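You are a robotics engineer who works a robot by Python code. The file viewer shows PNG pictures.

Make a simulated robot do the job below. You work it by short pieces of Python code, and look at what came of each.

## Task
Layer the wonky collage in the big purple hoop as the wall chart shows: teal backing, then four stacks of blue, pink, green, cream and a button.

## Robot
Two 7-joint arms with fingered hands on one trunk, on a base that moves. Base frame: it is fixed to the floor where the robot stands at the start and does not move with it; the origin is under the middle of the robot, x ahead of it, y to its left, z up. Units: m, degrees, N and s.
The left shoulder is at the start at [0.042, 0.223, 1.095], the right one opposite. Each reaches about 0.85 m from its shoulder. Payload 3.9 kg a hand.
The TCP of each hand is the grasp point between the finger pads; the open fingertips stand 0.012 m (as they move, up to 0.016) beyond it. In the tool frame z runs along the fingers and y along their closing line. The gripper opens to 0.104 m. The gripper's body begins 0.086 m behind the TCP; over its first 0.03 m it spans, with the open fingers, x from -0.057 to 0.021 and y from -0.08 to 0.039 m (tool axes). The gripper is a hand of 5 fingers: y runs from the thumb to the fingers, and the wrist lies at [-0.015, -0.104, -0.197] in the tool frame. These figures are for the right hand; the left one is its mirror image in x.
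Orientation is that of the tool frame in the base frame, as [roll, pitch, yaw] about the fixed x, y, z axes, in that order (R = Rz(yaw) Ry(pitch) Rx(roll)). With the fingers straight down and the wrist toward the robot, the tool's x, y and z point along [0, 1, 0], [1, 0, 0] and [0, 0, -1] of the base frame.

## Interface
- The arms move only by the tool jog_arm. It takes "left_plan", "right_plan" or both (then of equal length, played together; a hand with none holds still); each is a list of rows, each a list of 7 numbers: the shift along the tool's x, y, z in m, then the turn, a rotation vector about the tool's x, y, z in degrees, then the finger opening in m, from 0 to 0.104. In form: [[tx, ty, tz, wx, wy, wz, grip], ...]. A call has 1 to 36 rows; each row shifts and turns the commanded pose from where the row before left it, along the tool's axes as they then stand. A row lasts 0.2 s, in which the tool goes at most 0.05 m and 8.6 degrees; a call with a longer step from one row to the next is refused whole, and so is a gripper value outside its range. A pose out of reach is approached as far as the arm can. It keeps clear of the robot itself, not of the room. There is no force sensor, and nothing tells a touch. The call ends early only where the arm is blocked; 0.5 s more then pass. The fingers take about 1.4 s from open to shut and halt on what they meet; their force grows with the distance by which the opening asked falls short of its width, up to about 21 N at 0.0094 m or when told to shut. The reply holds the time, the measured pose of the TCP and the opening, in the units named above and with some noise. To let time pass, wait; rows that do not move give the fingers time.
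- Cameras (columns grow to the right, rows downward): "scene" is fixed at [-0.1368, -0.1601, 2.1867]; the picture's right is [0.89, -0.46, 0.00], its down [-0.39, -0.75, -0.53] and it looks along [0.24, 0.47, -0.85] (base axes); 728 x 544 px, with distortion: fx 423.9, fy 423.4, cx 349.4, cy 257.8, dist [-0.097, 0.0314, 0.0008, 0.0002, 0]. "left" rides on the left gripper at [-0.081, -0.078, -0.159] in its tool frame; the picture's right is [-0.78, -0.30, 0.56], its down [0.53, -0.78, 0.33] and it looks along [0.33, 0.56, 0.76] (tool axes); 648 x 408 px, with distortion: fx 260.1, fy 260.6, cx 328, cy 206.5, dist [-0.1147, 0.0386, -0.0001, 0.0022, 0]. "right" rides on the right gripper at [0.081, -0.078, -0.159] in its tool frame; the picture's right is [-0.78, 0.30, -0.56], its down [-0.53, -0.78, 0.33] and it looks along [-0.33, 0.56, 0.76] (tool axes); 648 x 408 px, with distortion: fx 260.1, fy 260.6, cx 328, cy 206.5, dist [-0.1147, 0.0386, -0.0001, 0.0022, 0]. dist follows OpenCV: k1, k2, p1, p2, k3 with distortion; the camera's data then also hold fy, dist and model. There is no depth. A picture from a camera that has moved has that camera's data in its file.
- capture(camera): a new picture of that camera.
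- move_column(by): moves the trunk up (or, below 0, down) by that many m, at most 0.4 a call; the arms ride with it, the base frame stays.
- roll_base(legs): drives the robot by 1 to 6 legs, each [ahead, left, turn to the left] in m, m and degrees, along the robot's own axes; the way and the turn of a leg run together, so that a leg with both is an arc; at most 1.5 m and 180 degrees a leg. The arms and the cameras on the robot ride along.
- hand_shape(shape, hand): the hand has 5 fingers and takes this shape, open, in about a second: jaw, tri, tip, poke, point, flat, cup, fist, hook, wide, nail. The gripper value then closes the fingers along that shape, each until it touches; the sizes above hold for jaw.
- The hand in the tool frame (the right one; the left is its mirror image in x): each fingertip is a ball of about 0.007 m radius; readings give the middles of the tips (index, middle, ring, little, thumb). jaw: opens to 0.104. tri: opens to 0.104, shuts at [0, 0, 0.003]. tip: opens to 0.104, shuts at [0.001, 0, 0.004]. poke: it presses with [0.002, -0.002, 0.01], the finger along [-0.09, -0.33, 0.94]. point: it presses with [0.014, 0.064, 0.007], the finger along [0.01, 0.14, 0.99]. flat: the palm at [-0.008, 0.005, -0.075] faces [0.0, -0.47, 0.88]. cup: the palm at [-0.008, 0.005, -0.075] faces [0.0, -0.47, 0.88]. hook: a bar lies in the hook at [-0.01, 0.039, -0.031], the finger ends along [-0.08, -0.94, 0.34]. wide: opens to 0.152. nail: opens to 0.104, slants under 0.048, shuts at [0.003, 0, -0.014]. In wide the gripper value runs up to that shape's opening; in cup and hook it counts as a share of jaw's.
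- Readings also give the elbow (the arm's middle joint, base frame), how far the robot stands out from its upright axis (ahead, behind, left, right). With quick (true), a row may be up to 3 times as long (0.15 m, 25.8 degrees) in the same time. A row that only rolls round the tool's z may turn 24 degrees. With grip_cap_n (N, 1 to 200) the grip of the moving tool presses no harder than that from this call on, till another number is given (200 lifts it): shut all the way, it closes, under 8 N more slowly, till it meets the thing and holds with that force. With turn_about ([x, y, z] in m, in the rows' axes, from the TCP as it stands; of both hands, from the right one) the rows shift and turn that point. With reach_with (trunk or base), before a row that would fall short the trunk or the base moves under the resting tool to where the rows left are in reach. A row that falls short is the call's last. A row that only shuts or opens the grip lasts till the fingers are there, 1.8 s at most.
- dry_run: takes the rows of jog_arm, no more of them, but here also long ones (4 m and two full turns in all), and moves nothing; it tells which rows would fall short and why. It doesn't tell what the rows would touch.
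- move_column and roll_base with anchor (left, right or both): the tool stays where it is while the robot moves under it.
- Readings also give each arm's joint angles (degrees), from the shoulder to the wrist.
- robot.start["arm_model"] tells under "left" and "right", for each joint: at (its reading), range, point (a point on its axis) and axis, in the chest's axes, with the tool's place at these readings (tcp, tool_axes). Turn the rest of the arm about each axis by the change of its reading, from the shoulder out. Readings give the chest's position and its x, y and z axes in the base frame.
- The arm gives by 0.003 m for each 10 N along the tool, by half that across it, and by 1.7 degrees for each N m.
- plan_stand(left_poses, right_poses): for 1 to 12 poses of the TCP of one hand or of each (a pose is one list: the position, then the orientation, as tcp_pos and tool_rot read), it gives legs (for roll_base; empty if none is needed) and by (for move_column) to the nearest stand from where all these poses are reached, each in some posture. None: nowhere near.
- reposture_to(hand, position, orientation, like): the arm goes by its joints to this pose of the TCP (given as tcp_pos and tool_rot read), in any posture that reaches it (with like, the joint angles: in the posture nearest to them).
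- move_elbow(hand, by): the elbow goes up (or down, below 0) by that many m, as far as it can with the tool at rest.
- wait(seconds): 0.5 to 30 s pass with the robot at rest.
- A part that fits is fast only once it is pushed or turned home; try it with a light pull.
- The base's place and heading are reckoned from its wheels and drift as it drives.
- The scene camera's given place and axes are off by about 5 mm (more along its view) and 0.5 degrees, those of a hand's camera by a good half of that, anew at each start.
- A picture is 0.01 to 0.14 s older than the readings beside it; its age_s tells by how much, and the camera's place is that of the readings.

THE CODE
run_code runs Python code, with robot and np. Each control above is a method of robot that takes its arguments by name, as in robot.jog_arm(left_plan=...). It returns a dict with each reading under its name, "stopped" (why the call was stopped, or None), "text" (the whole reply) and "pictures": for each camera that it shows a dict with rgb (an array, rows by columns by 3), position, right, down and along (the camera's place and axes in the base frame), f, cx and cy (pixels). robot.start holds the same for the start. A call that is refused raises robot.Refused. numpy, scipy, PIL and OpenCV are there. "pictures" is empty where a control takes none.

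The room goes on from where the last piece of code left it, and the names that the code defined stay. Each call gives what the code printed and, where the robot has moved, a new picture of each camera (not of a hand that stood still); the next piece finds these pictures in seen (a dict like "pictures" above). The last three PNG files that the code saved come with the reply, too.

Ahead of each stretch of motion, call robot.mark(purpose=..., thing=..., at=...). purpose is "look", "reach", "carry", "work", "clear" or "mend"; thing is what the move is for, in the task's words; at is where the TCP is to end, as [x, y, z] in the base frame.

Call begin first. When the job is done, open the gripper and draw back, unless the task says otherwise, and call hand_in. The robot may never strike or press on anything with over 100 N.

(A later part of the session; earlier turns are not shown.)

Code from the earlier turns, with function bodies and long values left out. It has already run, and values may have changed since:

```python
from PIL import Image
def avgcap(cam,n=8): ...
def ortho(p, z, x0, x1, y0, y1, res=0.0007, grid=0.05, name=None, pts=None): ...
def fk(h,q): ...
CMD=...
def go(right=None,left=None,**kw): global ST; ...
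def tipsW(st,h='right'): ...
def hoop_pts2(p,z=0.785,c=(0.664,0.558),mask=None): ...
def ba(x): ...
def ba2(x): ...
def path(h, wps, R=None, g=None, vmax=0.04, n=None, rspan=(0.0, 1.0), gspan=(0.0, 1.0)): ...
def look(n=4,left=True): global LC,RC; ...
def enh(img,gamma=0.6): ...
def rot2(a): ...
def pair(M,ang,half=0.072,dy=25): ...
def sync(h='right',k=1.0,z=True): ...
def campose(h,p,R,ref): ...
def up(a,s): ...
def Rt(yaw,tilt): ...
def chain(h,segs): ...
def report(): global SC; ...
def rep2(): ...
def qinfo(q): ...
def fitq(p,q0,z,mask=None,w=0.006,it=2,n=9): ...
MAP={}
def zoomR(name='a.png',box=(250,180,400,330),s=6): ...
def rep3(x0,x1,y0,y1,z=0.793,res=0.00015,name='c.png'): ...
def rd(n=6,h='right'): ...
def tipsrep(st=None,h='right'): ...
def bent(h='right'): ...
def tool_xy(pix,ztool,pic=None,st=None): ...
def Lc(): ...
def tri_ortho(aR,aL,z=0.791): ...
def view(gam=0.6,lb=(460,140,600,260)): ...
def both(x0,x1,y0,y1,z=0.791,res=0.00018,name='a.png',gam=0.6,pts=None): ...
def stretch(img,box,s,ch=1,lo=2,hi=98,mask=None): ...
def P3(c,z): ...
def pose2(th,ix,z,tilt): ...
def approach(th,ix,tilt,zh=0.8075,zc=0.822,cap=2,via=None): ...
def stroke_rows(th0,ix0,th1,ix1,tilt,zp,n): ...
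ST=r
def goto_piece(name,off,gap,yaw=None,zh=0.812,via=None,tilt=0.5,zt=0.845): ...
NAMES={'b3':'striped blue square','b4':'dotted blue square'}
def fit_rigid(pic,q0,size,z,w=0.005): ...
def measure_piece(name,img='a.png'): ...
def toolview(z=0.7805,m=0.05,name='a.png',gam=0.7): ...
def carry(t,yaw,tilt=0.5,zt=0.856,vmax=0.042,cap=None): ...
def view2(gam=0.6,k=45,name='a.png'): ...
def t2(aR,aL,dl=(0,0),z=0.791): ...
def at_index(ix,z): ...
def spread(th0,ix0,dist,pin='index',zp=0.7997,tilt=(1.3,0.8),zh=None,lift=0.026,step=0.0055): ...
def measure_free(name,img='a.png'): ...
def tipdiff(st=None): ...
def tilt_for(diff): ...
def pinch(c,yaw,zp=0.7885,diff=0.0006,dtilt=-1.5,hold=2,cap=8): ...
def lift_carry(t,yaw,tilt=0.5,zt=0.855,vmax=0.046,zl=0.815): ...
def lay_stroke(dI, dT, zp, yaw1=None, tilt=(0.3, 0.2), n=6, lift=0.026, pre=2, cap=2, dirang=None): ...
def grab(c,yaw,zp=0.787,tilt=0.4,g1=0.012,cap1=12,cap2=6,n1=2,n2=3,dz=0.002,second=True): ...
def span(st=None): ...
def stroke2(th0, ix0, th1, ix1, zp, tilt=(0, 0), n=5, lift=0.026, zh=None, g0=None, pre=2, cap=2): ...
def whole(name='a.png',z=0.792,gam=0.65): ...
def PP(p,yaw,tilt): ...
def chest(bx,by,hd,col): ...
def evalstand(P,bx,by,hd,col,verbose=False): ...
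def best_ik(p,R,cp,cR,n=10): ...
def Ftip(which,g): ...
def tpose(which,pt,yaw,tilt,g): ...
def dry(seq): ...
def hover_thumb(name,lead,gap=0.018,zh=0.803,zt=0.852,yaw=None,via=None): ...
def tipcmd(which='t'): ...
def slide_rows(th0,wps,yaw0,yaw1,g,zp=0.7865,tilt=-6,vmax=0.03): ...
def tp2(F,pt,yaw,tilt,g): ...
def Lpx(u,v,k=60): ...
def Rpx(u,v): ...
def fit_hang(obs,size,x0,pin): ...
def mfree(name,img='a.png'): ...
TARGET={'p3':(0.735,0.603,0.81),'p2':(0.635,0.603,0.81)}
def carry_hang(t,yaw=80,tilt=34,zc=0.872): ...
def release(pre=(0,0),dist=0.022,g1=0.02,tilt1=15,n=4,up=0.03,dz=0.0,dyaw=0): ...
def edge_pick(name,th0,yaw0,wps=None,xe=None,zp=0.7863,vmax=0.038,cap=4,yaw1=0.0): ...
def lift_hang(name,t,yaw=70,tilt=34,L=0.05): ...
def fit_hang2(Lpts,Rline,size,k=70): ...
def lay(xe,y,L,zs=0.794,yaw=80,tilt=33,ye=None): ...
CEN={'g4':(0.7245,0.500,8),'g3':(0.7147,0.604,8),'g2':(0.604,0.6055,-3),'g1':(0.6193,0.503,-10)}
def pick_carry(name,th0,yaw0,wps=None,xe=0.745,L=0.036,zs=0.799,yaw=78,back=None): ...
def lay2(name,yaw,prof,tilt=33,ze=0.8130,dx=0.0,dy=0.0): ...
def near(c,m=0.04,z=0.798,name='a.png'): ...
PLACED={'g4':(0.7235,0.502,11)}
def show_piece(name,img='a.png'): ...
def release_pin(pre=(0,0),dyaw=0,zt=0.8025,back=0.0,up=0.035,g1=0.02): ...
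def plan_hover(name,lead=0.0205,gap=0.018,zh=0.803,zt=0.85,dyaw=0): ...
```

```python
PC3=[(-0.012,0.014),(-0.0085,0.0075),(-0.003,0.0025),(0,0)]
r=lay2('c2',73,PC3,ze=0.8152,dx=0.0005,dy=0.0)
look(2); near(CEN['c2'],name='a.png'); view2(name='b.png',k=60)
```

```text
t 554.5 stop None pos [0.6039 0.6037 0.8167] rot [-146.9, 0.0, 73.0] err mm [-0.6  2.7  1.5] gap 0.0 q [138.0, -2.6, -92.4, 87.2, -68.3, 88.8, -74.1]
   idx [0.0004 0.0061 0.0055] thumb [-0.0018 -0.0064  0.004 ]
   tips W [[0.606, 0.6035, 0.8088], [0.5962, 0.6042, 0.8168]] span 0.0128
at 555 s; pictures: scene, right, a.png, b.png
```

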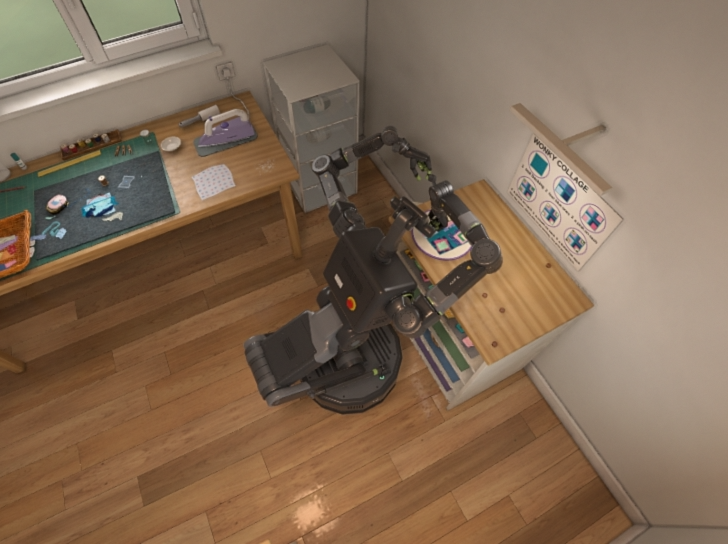

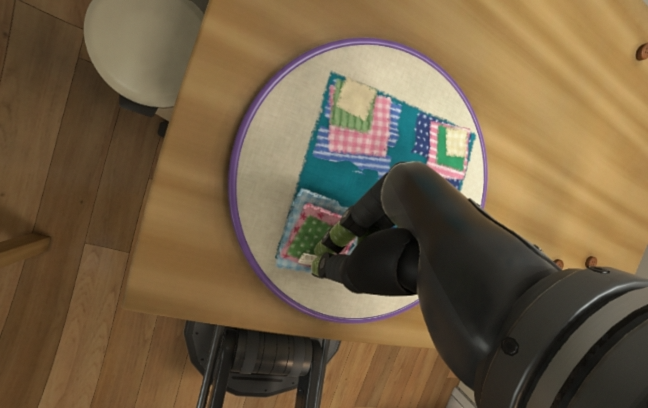

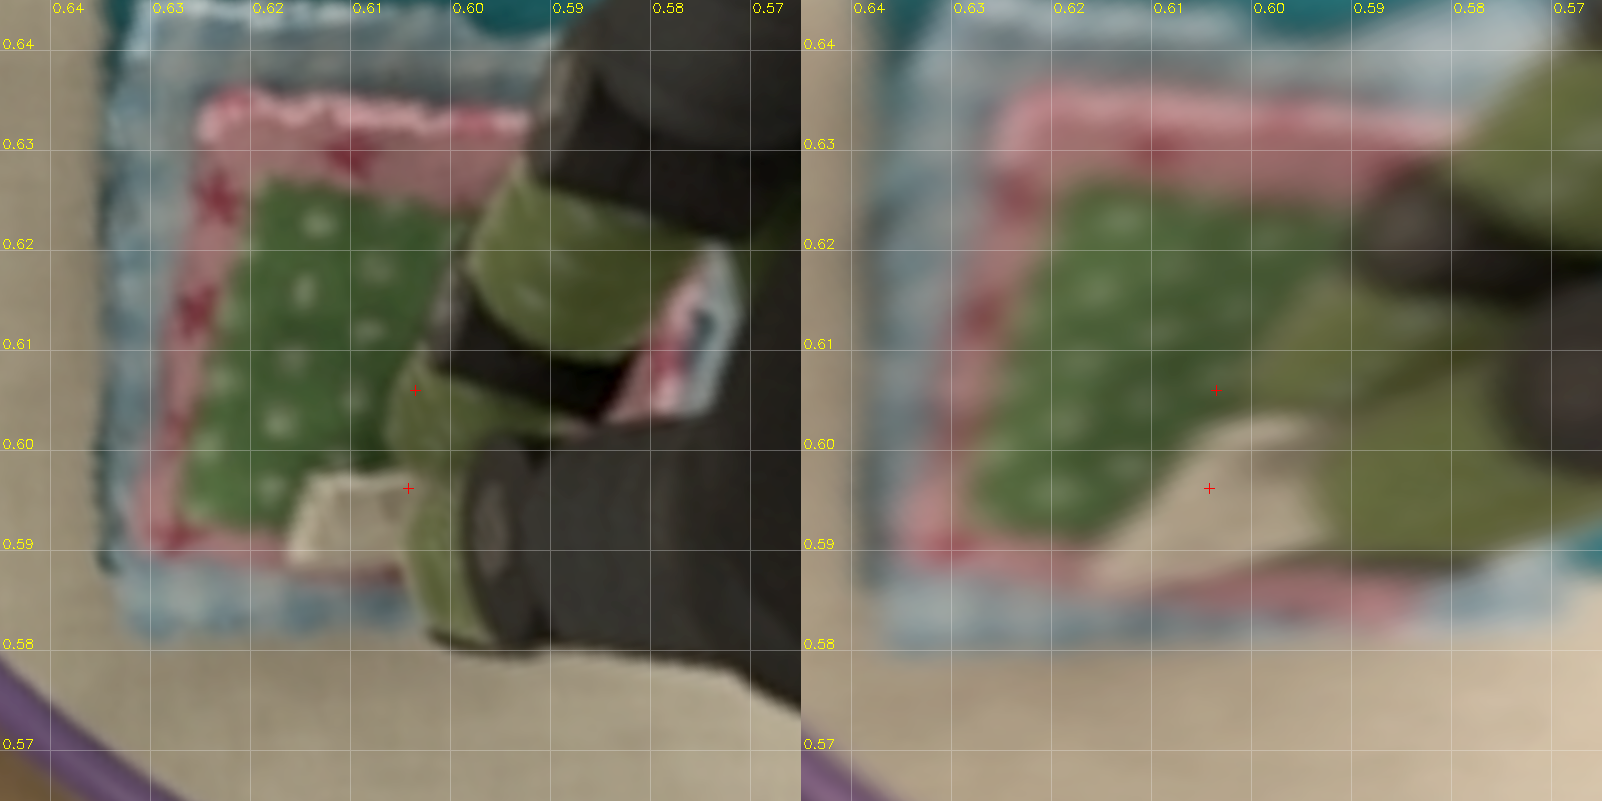

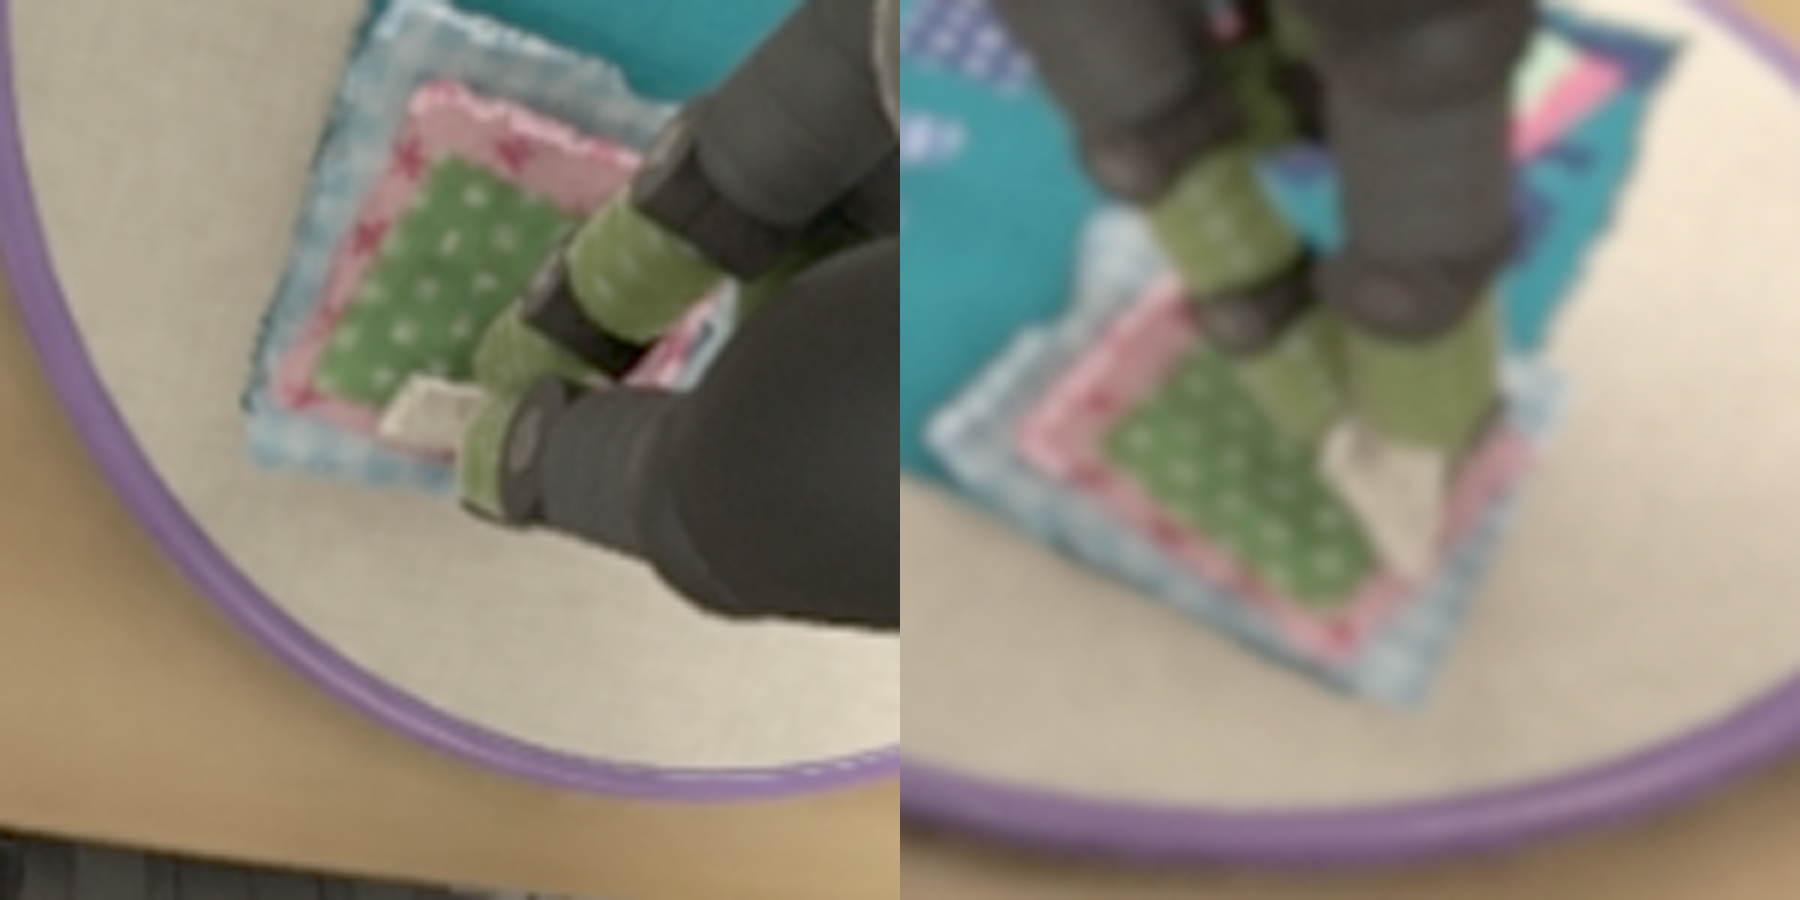

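```python
robot.mark(purpose='clear',thing=NAMES['c2'],at=[0.615,0.60,0.84])
r=release_pin(pre=(0.0012,0.0015),dyaw=-5,back=0.0,zt=0.8036)
look(2); near(CEN['c2'],name='a.png')
```

```text
t 558.7 stop None pos [0.6132 0.5981 0.843 ] rot [173.0, -0.1, 68.0] err mm [-0.6 -1.6 -0.8] gap 0.0212 q [149.9, -13.6, -93.0, 96.9, -89.4, 102.7, -52.3]
   idx [-0.0002  0.0164  0.0027] thumb [ 0.0002 -0.0174  0.0024]
   tips W [[0.6285, 0.5917, 0.8423], [0.5975, 0.6047, 0.8385]] span 0.0338
at 559 s; pictures: scene, right, a.png
```

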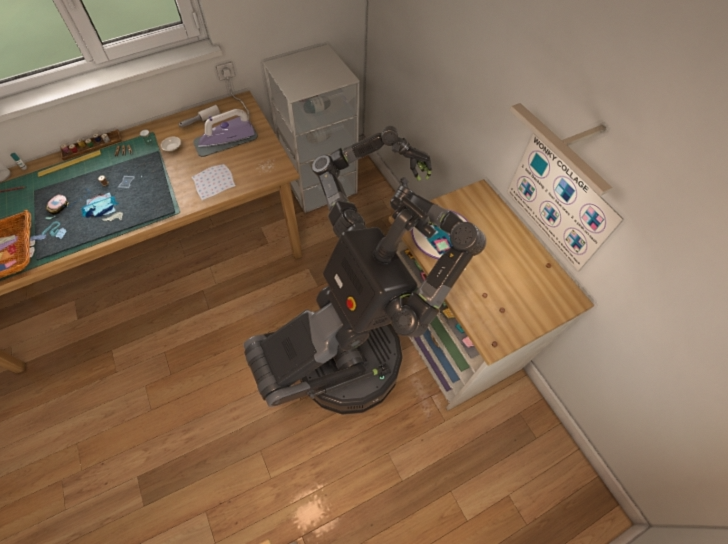

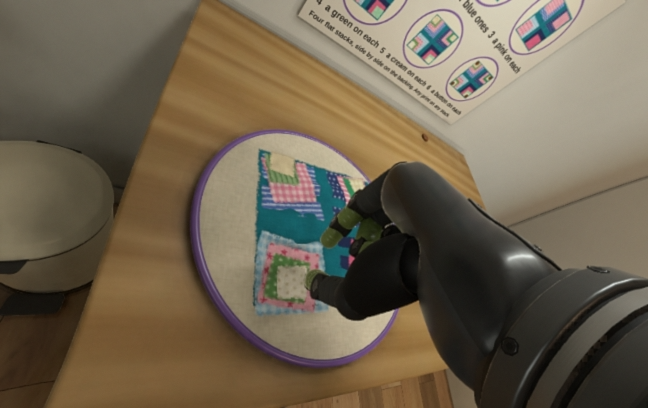

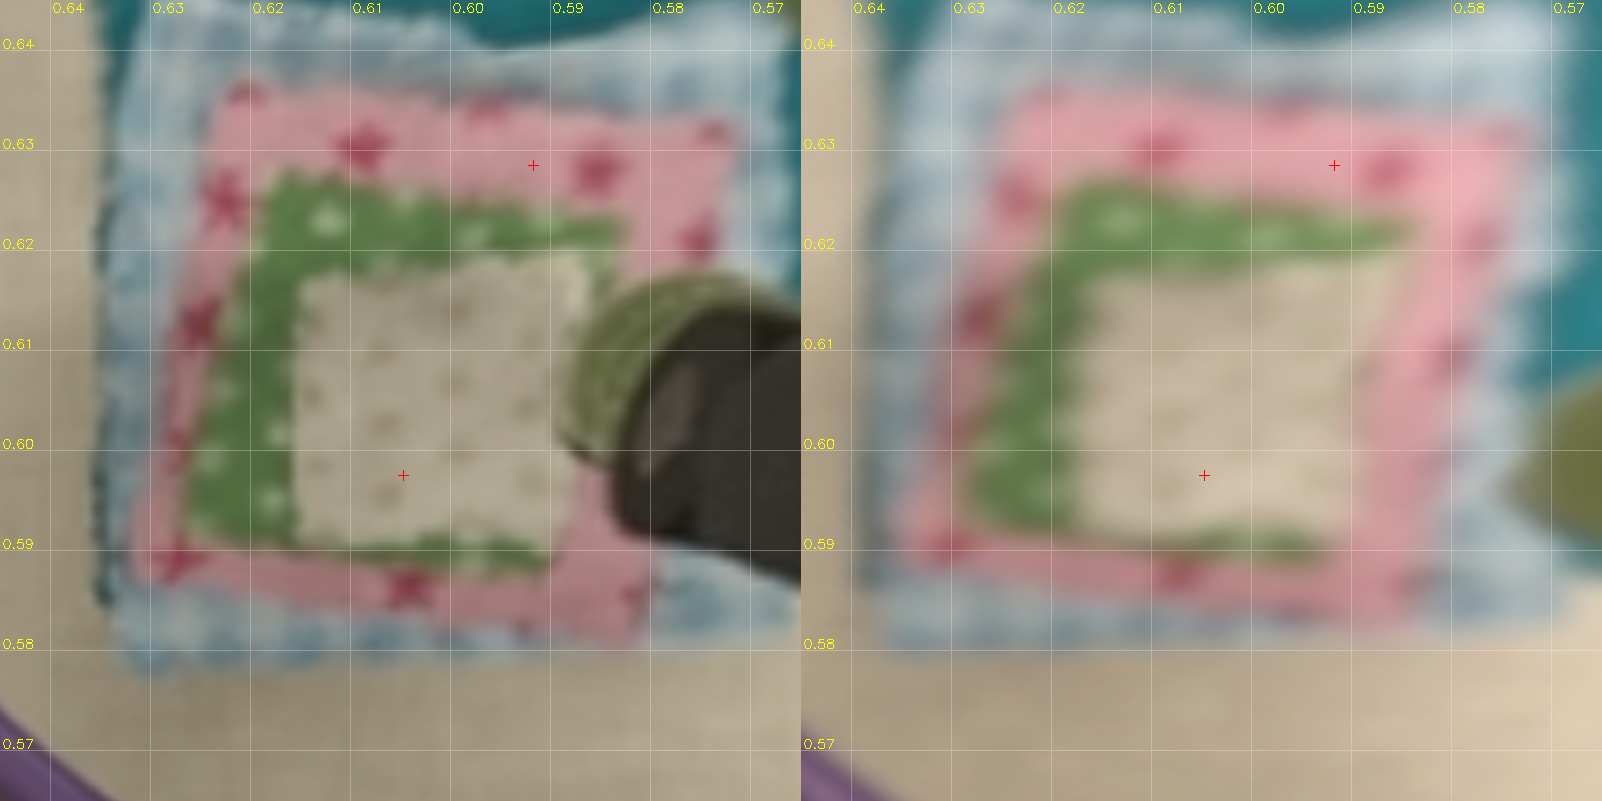

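```python
PLACED['c2']=(0.6048,0.6025,1)
r=hover_thumb('c1',0.020,zt=0.845); show_piece('c1')
```

```text
t 561.5 stop None pos [0.6383 0.3791 0.8096] rot [174.9, 0.0, 1.0] err mm [1.7 1.9 2. ] gap 0.017 q [149.0, 8.4, -111.1, 104.2, -62.5, 111.2, -8.0]
   idx [0.0001 0.0157 0.0039] thumb [-0.0004 -0.0168  0.0037]
   tips W [[0.6387, 0.3631, 0.8071], [0.6376, 0.3955, 0.8044]] span 0.0325
at 562 s; pictures: scene, right, a.png
```

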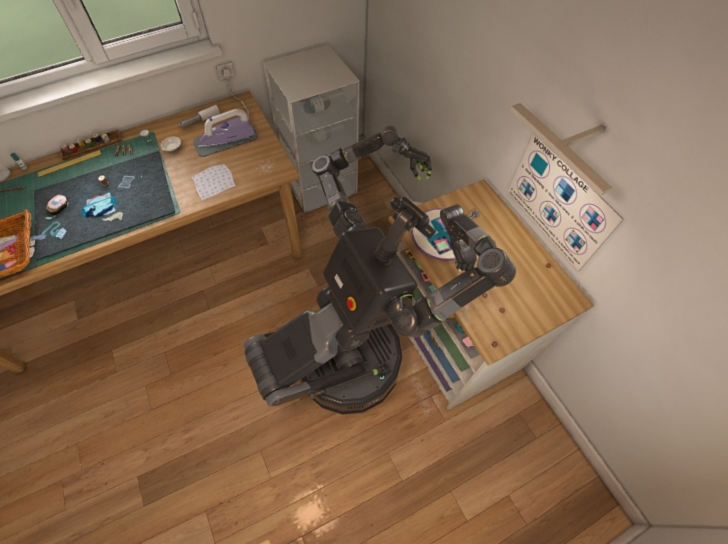

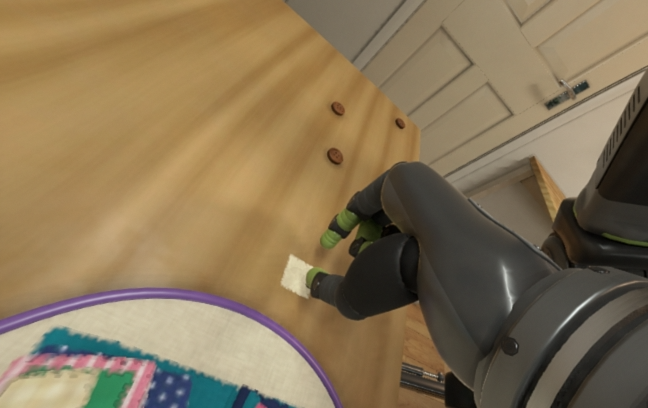

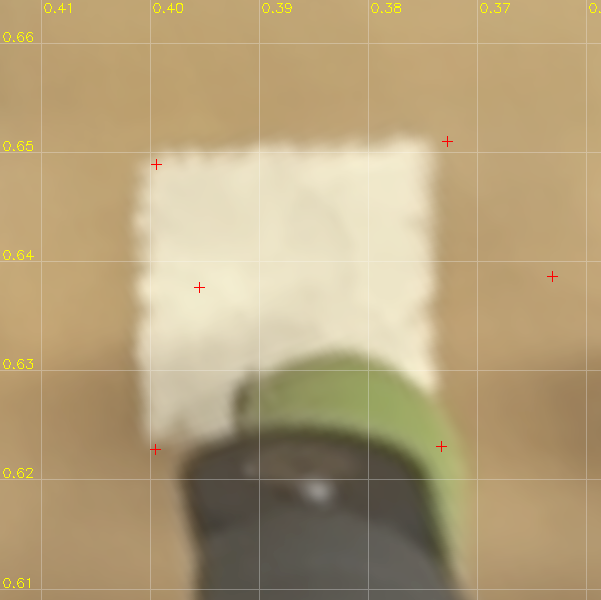

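```python
BCAM=[RC]
TARGET['c1']=(0.6205,0.499,0.815)
r=pick_carry('c1',(0.637,0.394),1,wps=[(0.68,0.357),(0.715,0.30),(0.725,0.21)],xe=0.725,L=0.026,zs=0.799,yaw=70,back=0.010)
```

```text
t 569.1 stop None pos [0.7223 0.0065 0.7865] rot [-135.0, 0.0, 0.0] err mm [-2.7 -1.5 -1. ] gap 0.0 q [143.6, 71.6, -113.5, 77.4, -74.1, 97.0, -84.5]
   idx [0.002  0.003  0.0043] thumb [-0.0013 -0.0047  0.004 ]
   tips W [[0.7243, 0.0074, 0.7813], [0.721, 0.0127, 0.787]] span 0.0084
t 574.0 stop None pos [0.613  0.4975 0.8414] rot [-146.0, 0.0, 69.8] err mm [ 2.5 -1.5  2.4] gap 0.0 q [145.4, 15.1, -98.0, 100.8, -61.8, 86.1, -77.4]
   idx [0.002  0.003  0.0043] thumb [-0.0016 -0.0056  0.0032]
   tips W [[0.6138, 0.4993, 0.8362], [0.6064, 0.4982, 0.8419]] span 0.0094
at 574 s; pictures: scene, right, b.png, a.png
```

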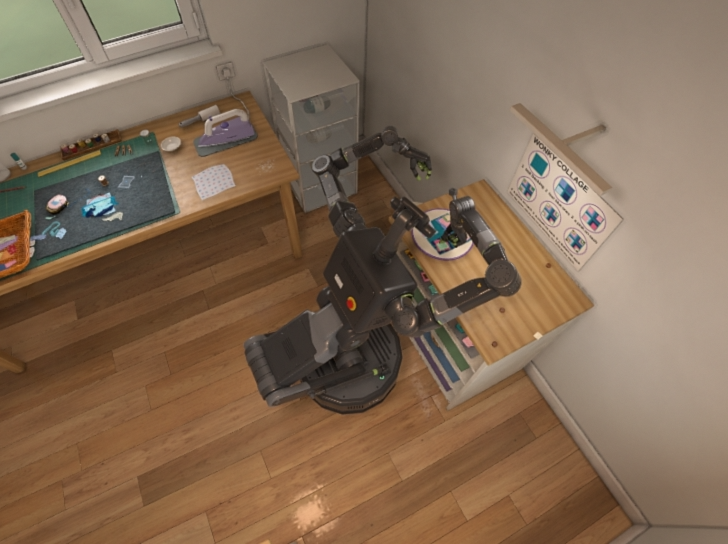

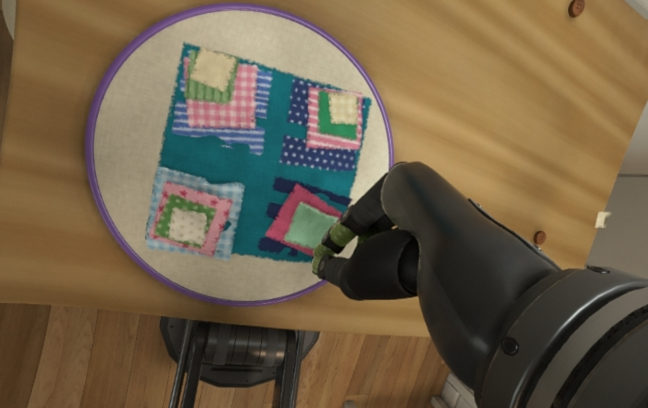

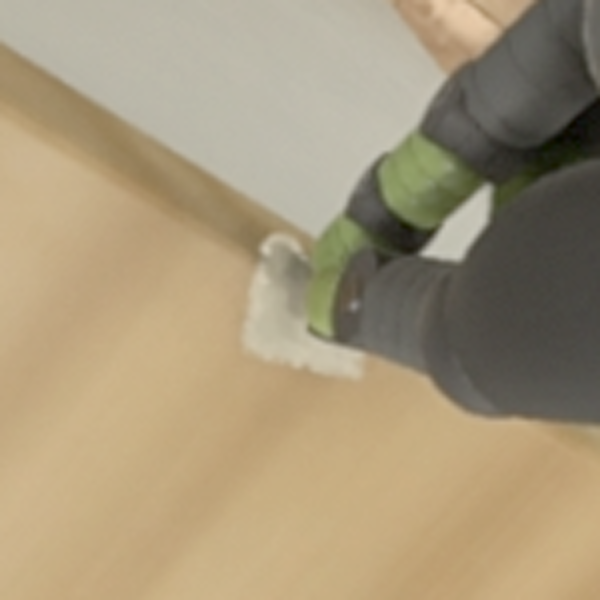

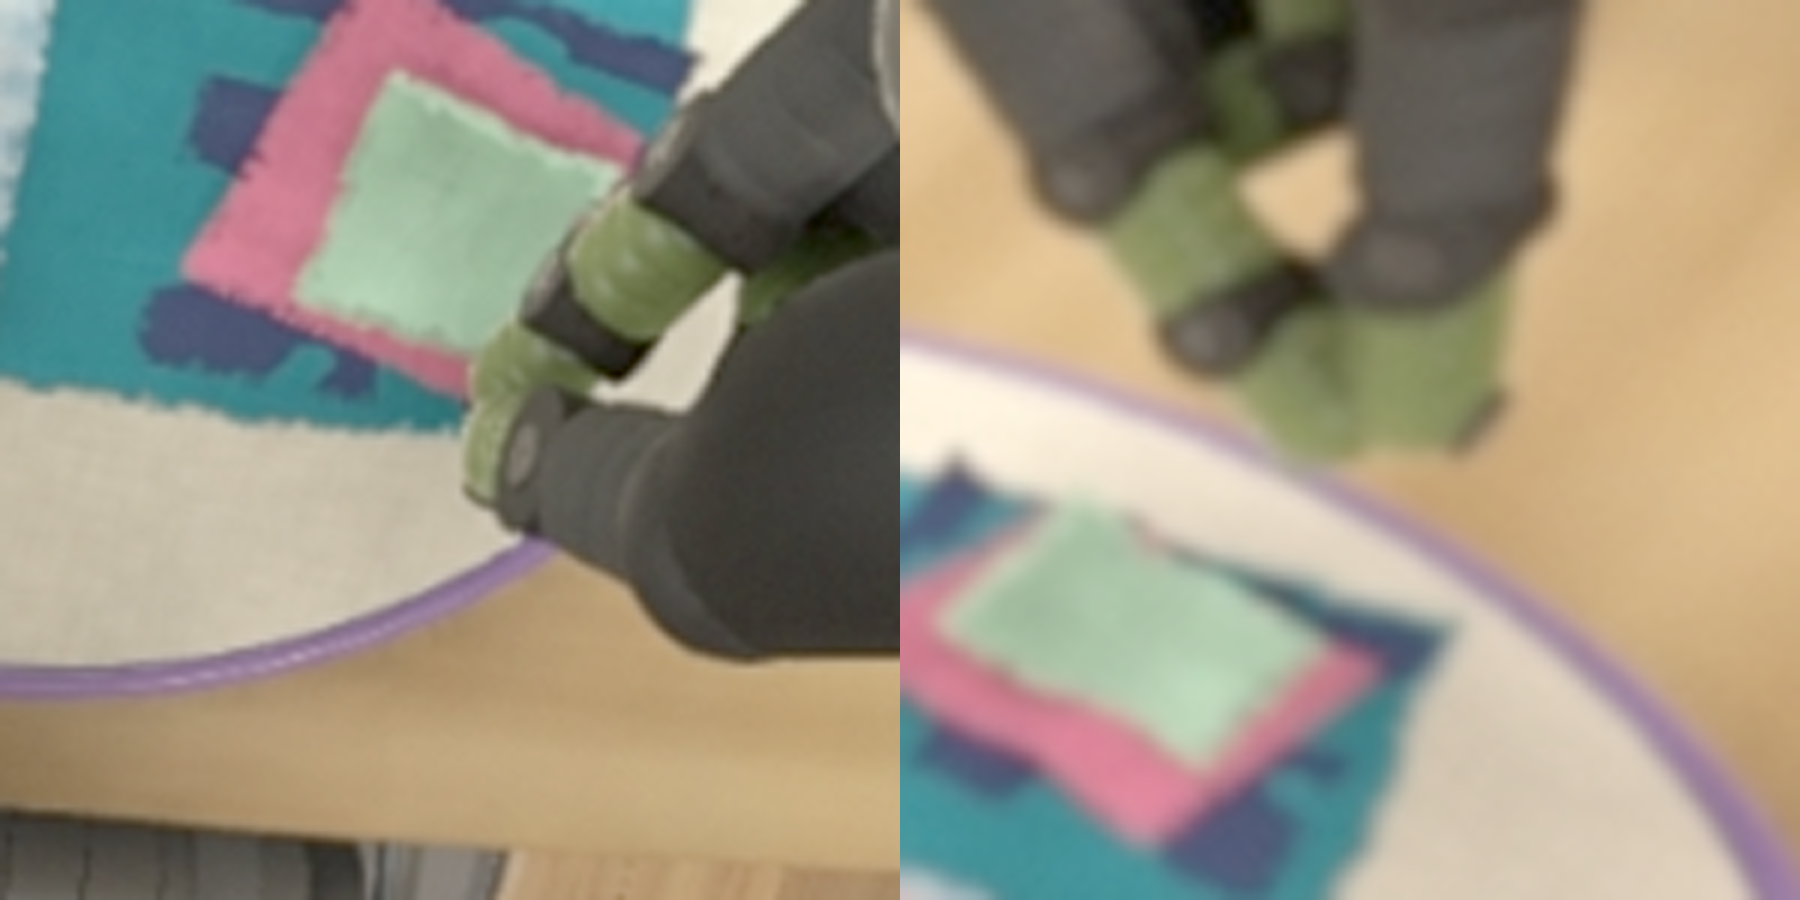

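```python
look(6,left=False); SC=avgcap('scene',8)
a=ortho(RC,0.7805,0.68,0.77,-0.02,0.07,res=0.00015,grid=0.01); 
b=ortho(SC,0.7805,0.68,0.77,-0.02,0.07,res=0.00015,grid=0.01)
Image.fromarray(enh(np.hstack([a,b]),0.8)).save('a.png')
Image.fromarray(up(enh(RC['rgb'],0.8)[195:245,575:635],14)).save('b.png')
```

```text
at 574 s; pictures: a.png, b.png
```

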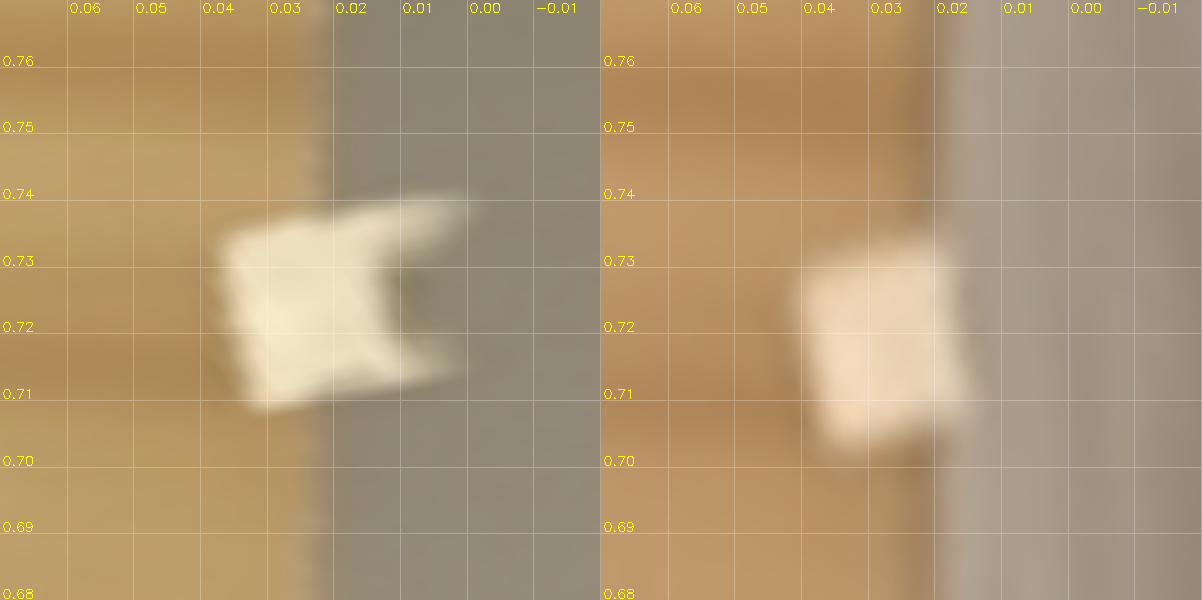

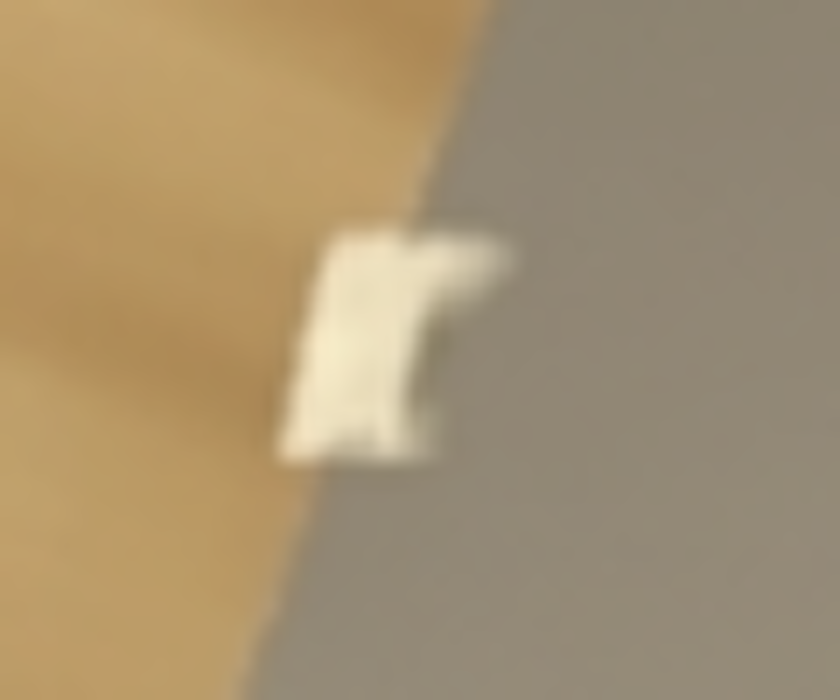

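```python
def sq(c,s,a):
    a=np.radians(a); Rm=np.array([[np.cos(a),-np.sin(a)],[np.sin(a),np.cos(a)]])
    return np.array(c)+(np.array([[1,1],[1,-1],[-1,-1],[-1,1]])*s/2)@Rm.T
MAP['c1']=sq((0.722,0.024),0.026,3)
print(qinfo(MAP['c1']))
_mark=robot.mark
t,R,_=tpose('t',P3((0.722,0.031),0.806),3,-5,0.018); sync('right'); p0=CMD['right']['p']; d=t[:2]-p0[:2]
seq=path('right',[np.r_[p0[:2]+d*0.12,0.846],np.r_[t[:2]-d*0.12,0.836],t],R=R,g=0.018,vmax=0.048,rspan=(0,0.9)); n=len(seq)
seq=[(a,b,0.018) for a,b,_ in seq]
if dry(seq):
    robot.mark(purpose='mend',thing=NAMES['c1'],at=[float(t[0]),float(t[1]),0.79])
    r=go(seq,grip_cap_n=8); tipsrep(); look(5,left=False)
    Image.fromarray(enh(ortho(RC,0.7805,0.695,0.75,-0.005,0.05,res=0.00008,grid=0.01,pts=tipsW(ST)[[0,4]][:,:2]),0.7)).save('a.png')
    Image.fromarray(up(enh(RC['rgb'],0.7)[220:320,255:355],8)).save('b.png')
```

```text
(array([0.722, 0.024]), 2.999999999999922, array([0.026, 0.026, 0.026, 0.026]))
t 578.2 stop None pos [0.7228 0.0177 0.809 ] rot [175.3, 0.2, 2.8] err mm [-0.   2.2 -1.6] gap 0.0187 q [152.6, 58.6, -126.1, 102.5, -106.5, 108.2, -60.5]
   idx [0.0007 0.0154 0.0035] thumb [ 0.0003 -0.017   0.0025]
   tips W [[0.7243, 0.0021, 0.8068], [0.7223, 0.0344, 0.8051]] span 0.0324
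at 578 s; pictures: scene, right, a.png, b.png
```

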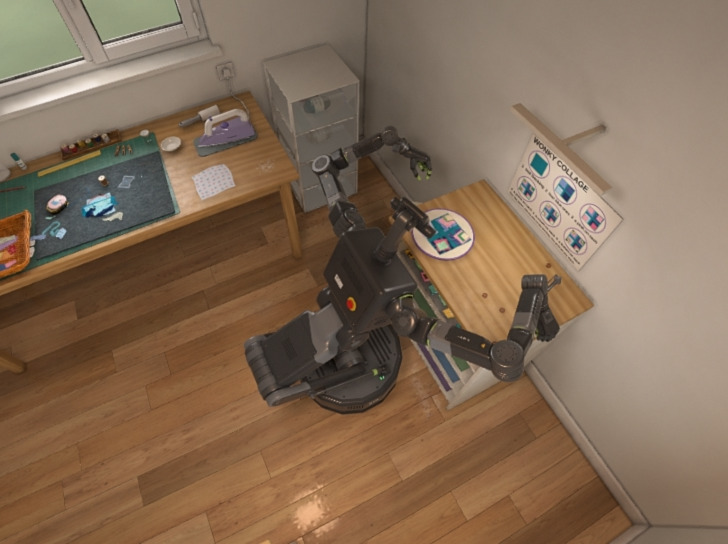

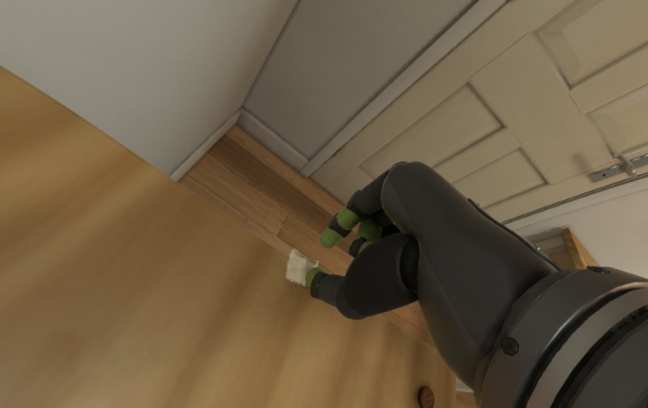

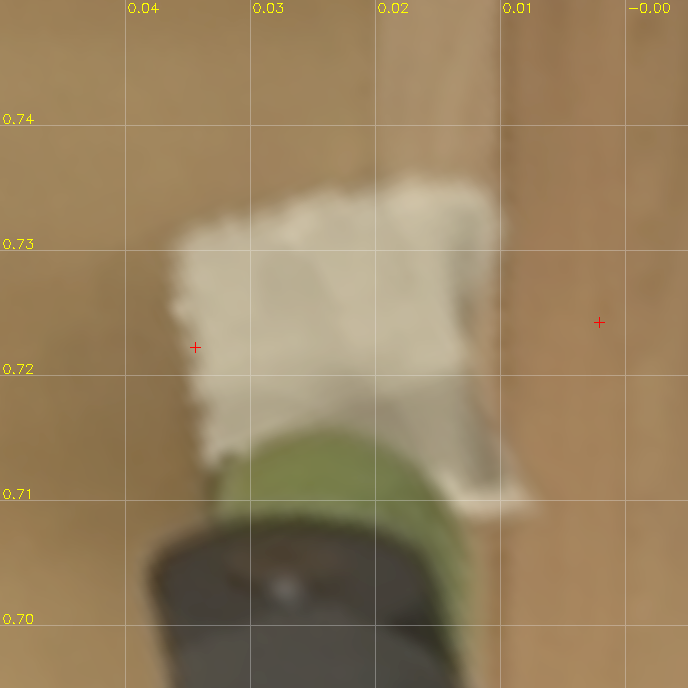

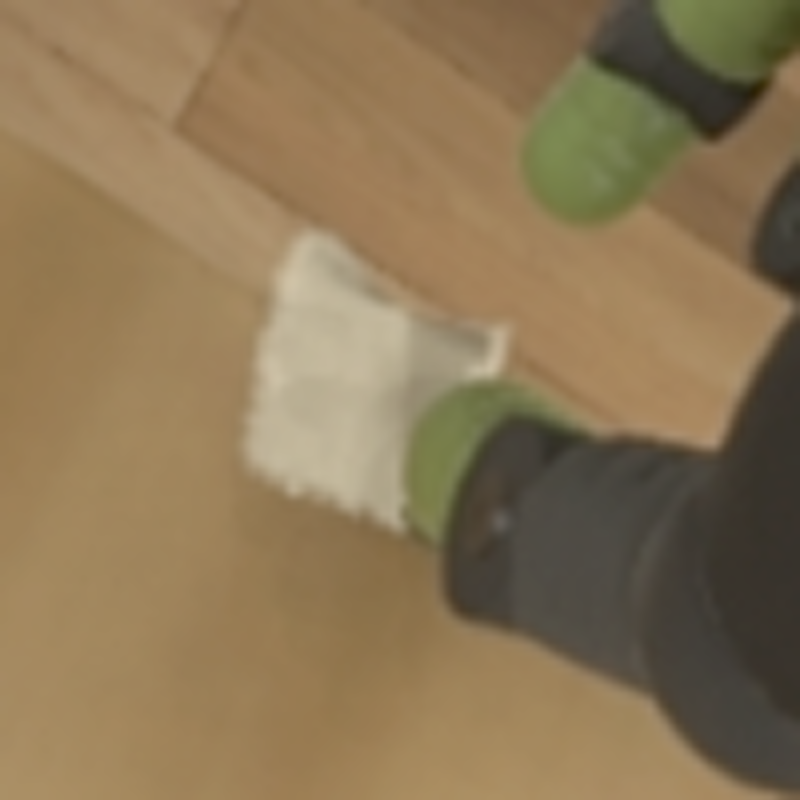

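```python
sync('right'); Ft=np.array(ST['right_fingertips'])[4]; g=0.018
th=(0.7205,0.0300)
seq=[tp2(Ft,P3(th,z),3+k,-6,g) for z,k in ((0.795,2),(0.7885,4),(0.7863,5))]
seq+=[tp2(Ft,P3((0.7205,y),0.7863),8-k,-6,g) for y,k in ((0.033,0),(0.040,2),(0.047,4),(0.050,5))]
if dry(seq):
    r=go(seq,grip_cap_n=8); tipsrep(); look(5,left=False)
    Image.fromarray(enh(ortho(RC,0.7805,0.695,0.75,0.01,0.065,res=0.00008,grid=0.01,pts=tipsW(ST)[[0,4]][:,:2]),0.7)).save('a.png')
    Image.fromarray(up(enh(RC['rgb'],0.7)[220:320,265:365],8)).save('b.png')
```

```text
t 580.1 stop None pos [0.7186 0.0328 0.7949] rot [173.9, -0.4, 3.2] err mm [-2.5 -0.6  4.3] gap 0.0177 q [149.3, 58.3, -123.2, 105.5, -107.9, 109.7, -56.6]
   idx [0.0007 0.0154 0.0035] thumb [ 0.0003 -0.0156  0.003 ]
   tips W [[0.7202, 0.0172, 0.7931], [0.7181, 0.048, 0.7903]] span 0.031
at 580 s; pictures: scene, right, a.png, b.png
```

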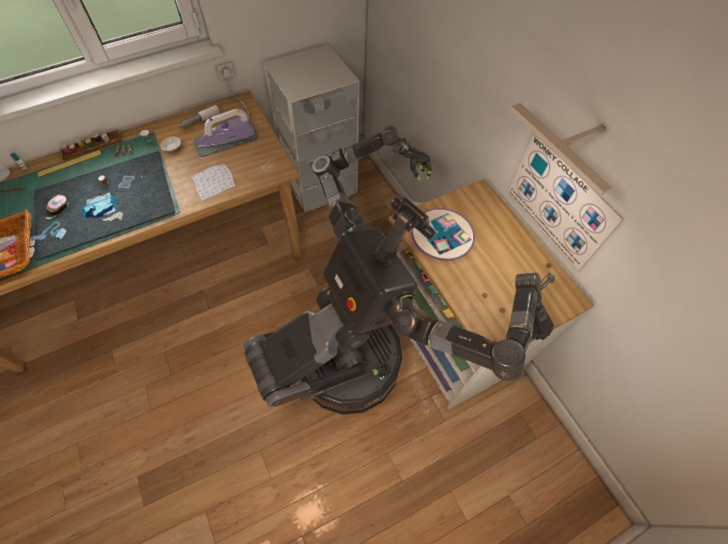

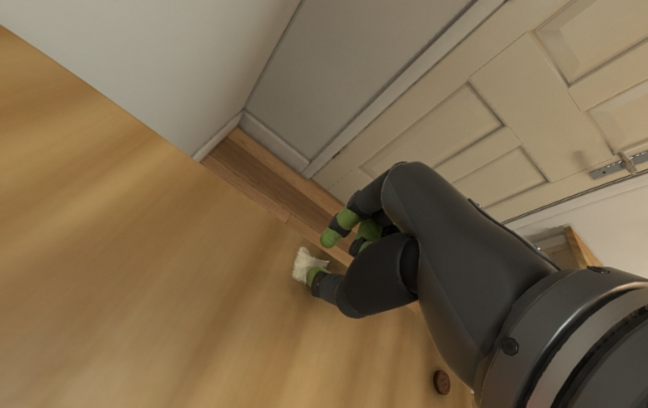

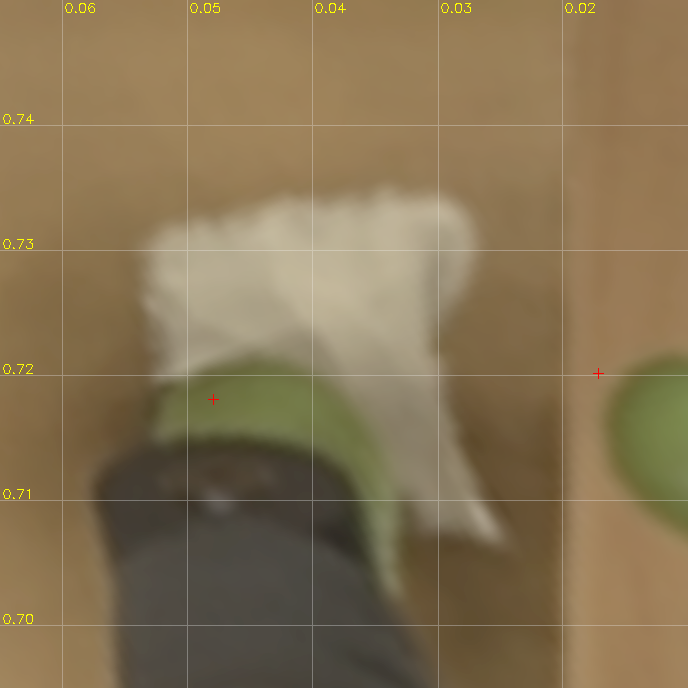

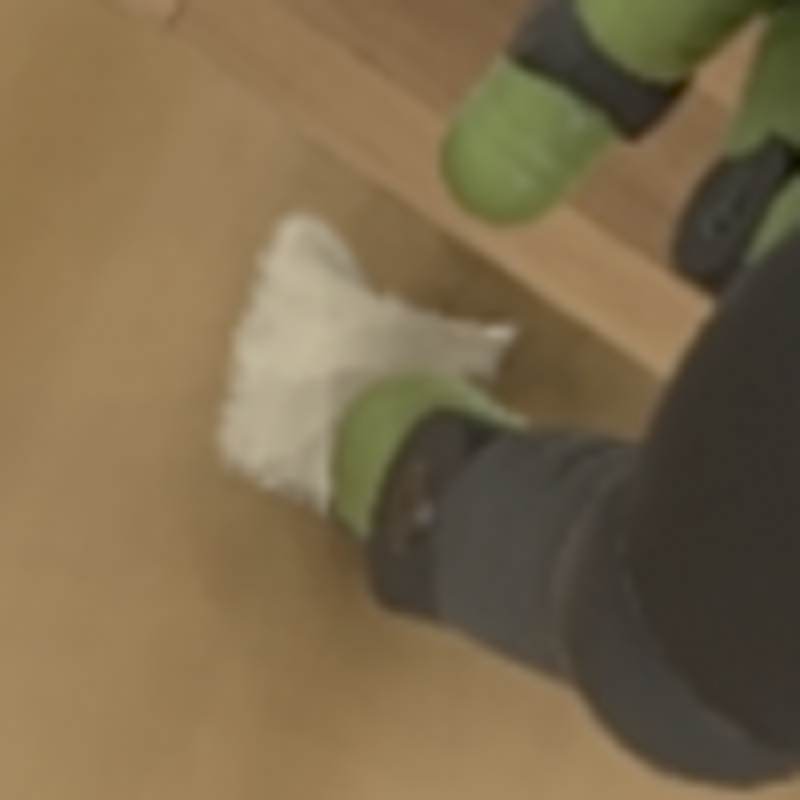

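```python
sync('right'); Ft=np.array(ST['right_fingertips'])[4]; g=0.018; zp=0.7863
seq=[tp2(Ft,P3((0.7205,y),zp),k,-6,g) for y,k in ((0.046,2),(0.037,1),(0.030,0),(0.0275,0))]
a=np.array([0.7205,0.0275,zp]); b=np.array([0.7205,0.0208,zp+0.0002])
for i in range(1,7):
    s=i/6; seq.append(tp2(Ft,a+(b-a)*s,0,-6+50.5*s,g))
if dry(seq):
    r=go(seq,grip_cap_n=8); tipsrep(); look(6,left=False)
    Image.fromarray(enh(ortho(RC,0.7805,0.695,0.75,-0.01,0.045,res=0.00008,grid=0.01,pts=tipsW(ST)[[0,4]][:,:2]),0.7)).save('a.png')
    Image.fromarray(up(enh(RC['rgb'],0.7)[220:320,265:365],8)).save('b.png')
```

```text
t 582.7 stop None pos [0.7214 0.0082 0.7782] rot [-135.4, -0.2, 0.3] err mm [1.2 0.6 0.5] gap 0.0187 q [144.1, 72.2, -115.0, 78.9, -74.4, 95.5, -84.4]
   idx [0.0007 0.0154 0.0035] thumb [ 0.003  -0.0168  0.0029]
   tips W [[0.7222, -0.0003, 0.7649], [0.7243, 0.0222, 0.7879]] span 0.0323
at 583 s; pictures: scene, right, a.png, b.png
```

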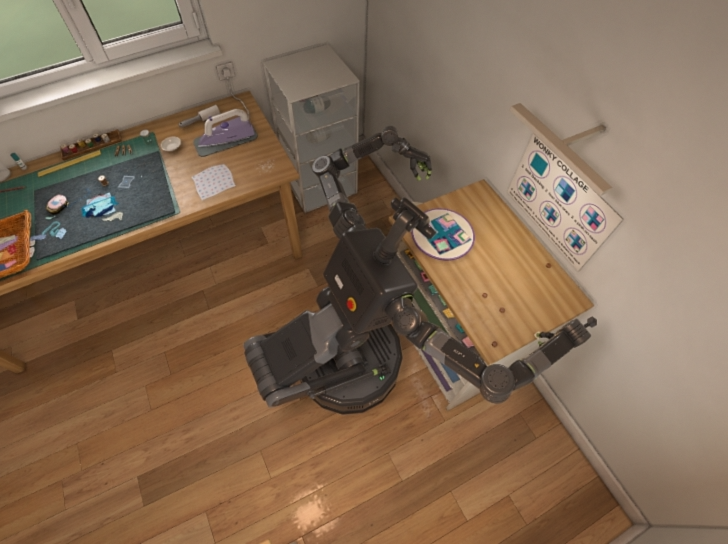

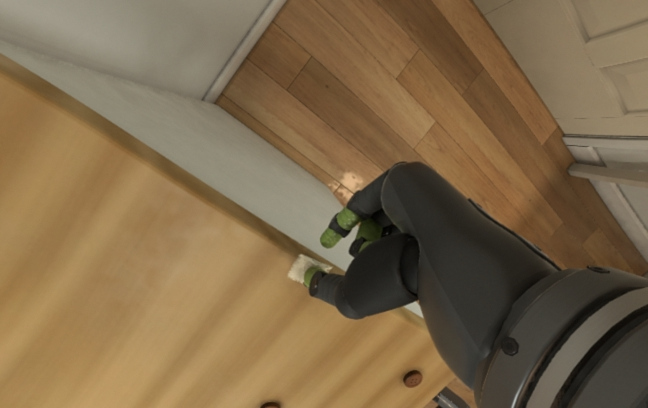

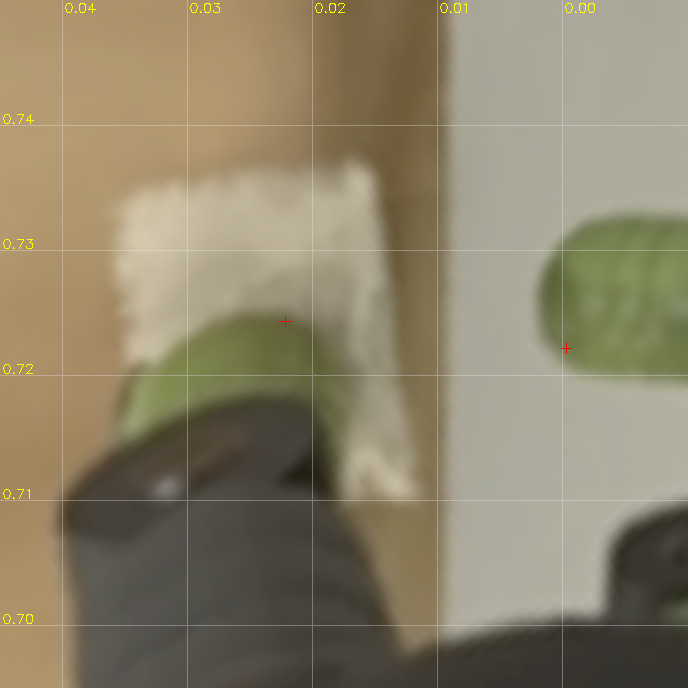

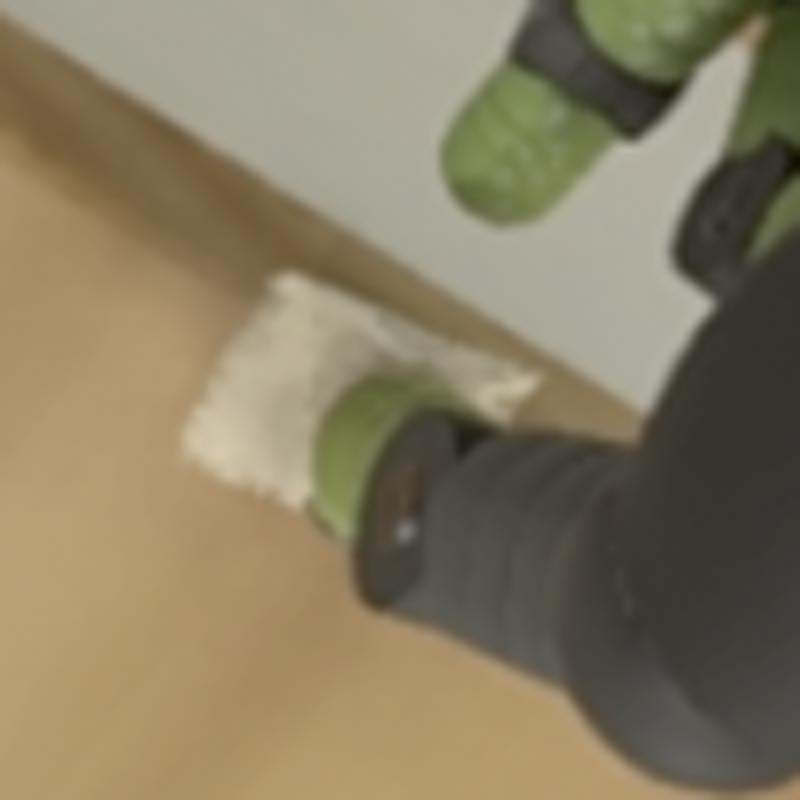

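```python
Fc=np.array([0,-0.0072,0.003]); F0=Ft.copy(); F0[0]=0
b=np.array([0.7228,0.0200,0.7863]); c=np.array([0.7228,0.0172,0.7860]); seq=[]
for i in range(1,7):
    s=i/6; seq.append(tp2(F0+(Fc-F0)*s,b+(c-b)*min(1,s*1.3),0,45,g*(1-s)))
seq+=[seq[-1]]
if dry(seq):
    r=go(seq,grip_cap_n=4); tipsrep(); look(6,left=False)
    Image.fromarray(enh(ortho(RC,0.7805,0.695,0.75,-0.01,0.045,res=0.00008,grid=0.01,pts=tipsW(ST)[[0,4]][:,:2]),0.7)).save('a.png')
    Image.fromarray(up(enh(RC['rgb'],0.7)[220:320,265:365],8)).save('b.png')
```

```text
t 595.7 stop None pos [0.7223 0.0095 0.7806] rot [-134.9, 0.1, -0.1] err mm [-0.5 -0.5 -2.4] gap 0.0 q [143.8, 71.7, -114.5, 78.2, -73.8, 96.1, -84.1]
   idx [0.0018 0.0016 0.0027] thumb [-0.0001 -0.0142  0.0031]
   tips W [[0.7241, 0.0103, 0.7776], [0.7222, 0.0217, 0.7885]] span 0.0159
at 596 s; pictures: scene, right, a.png, b.png
```

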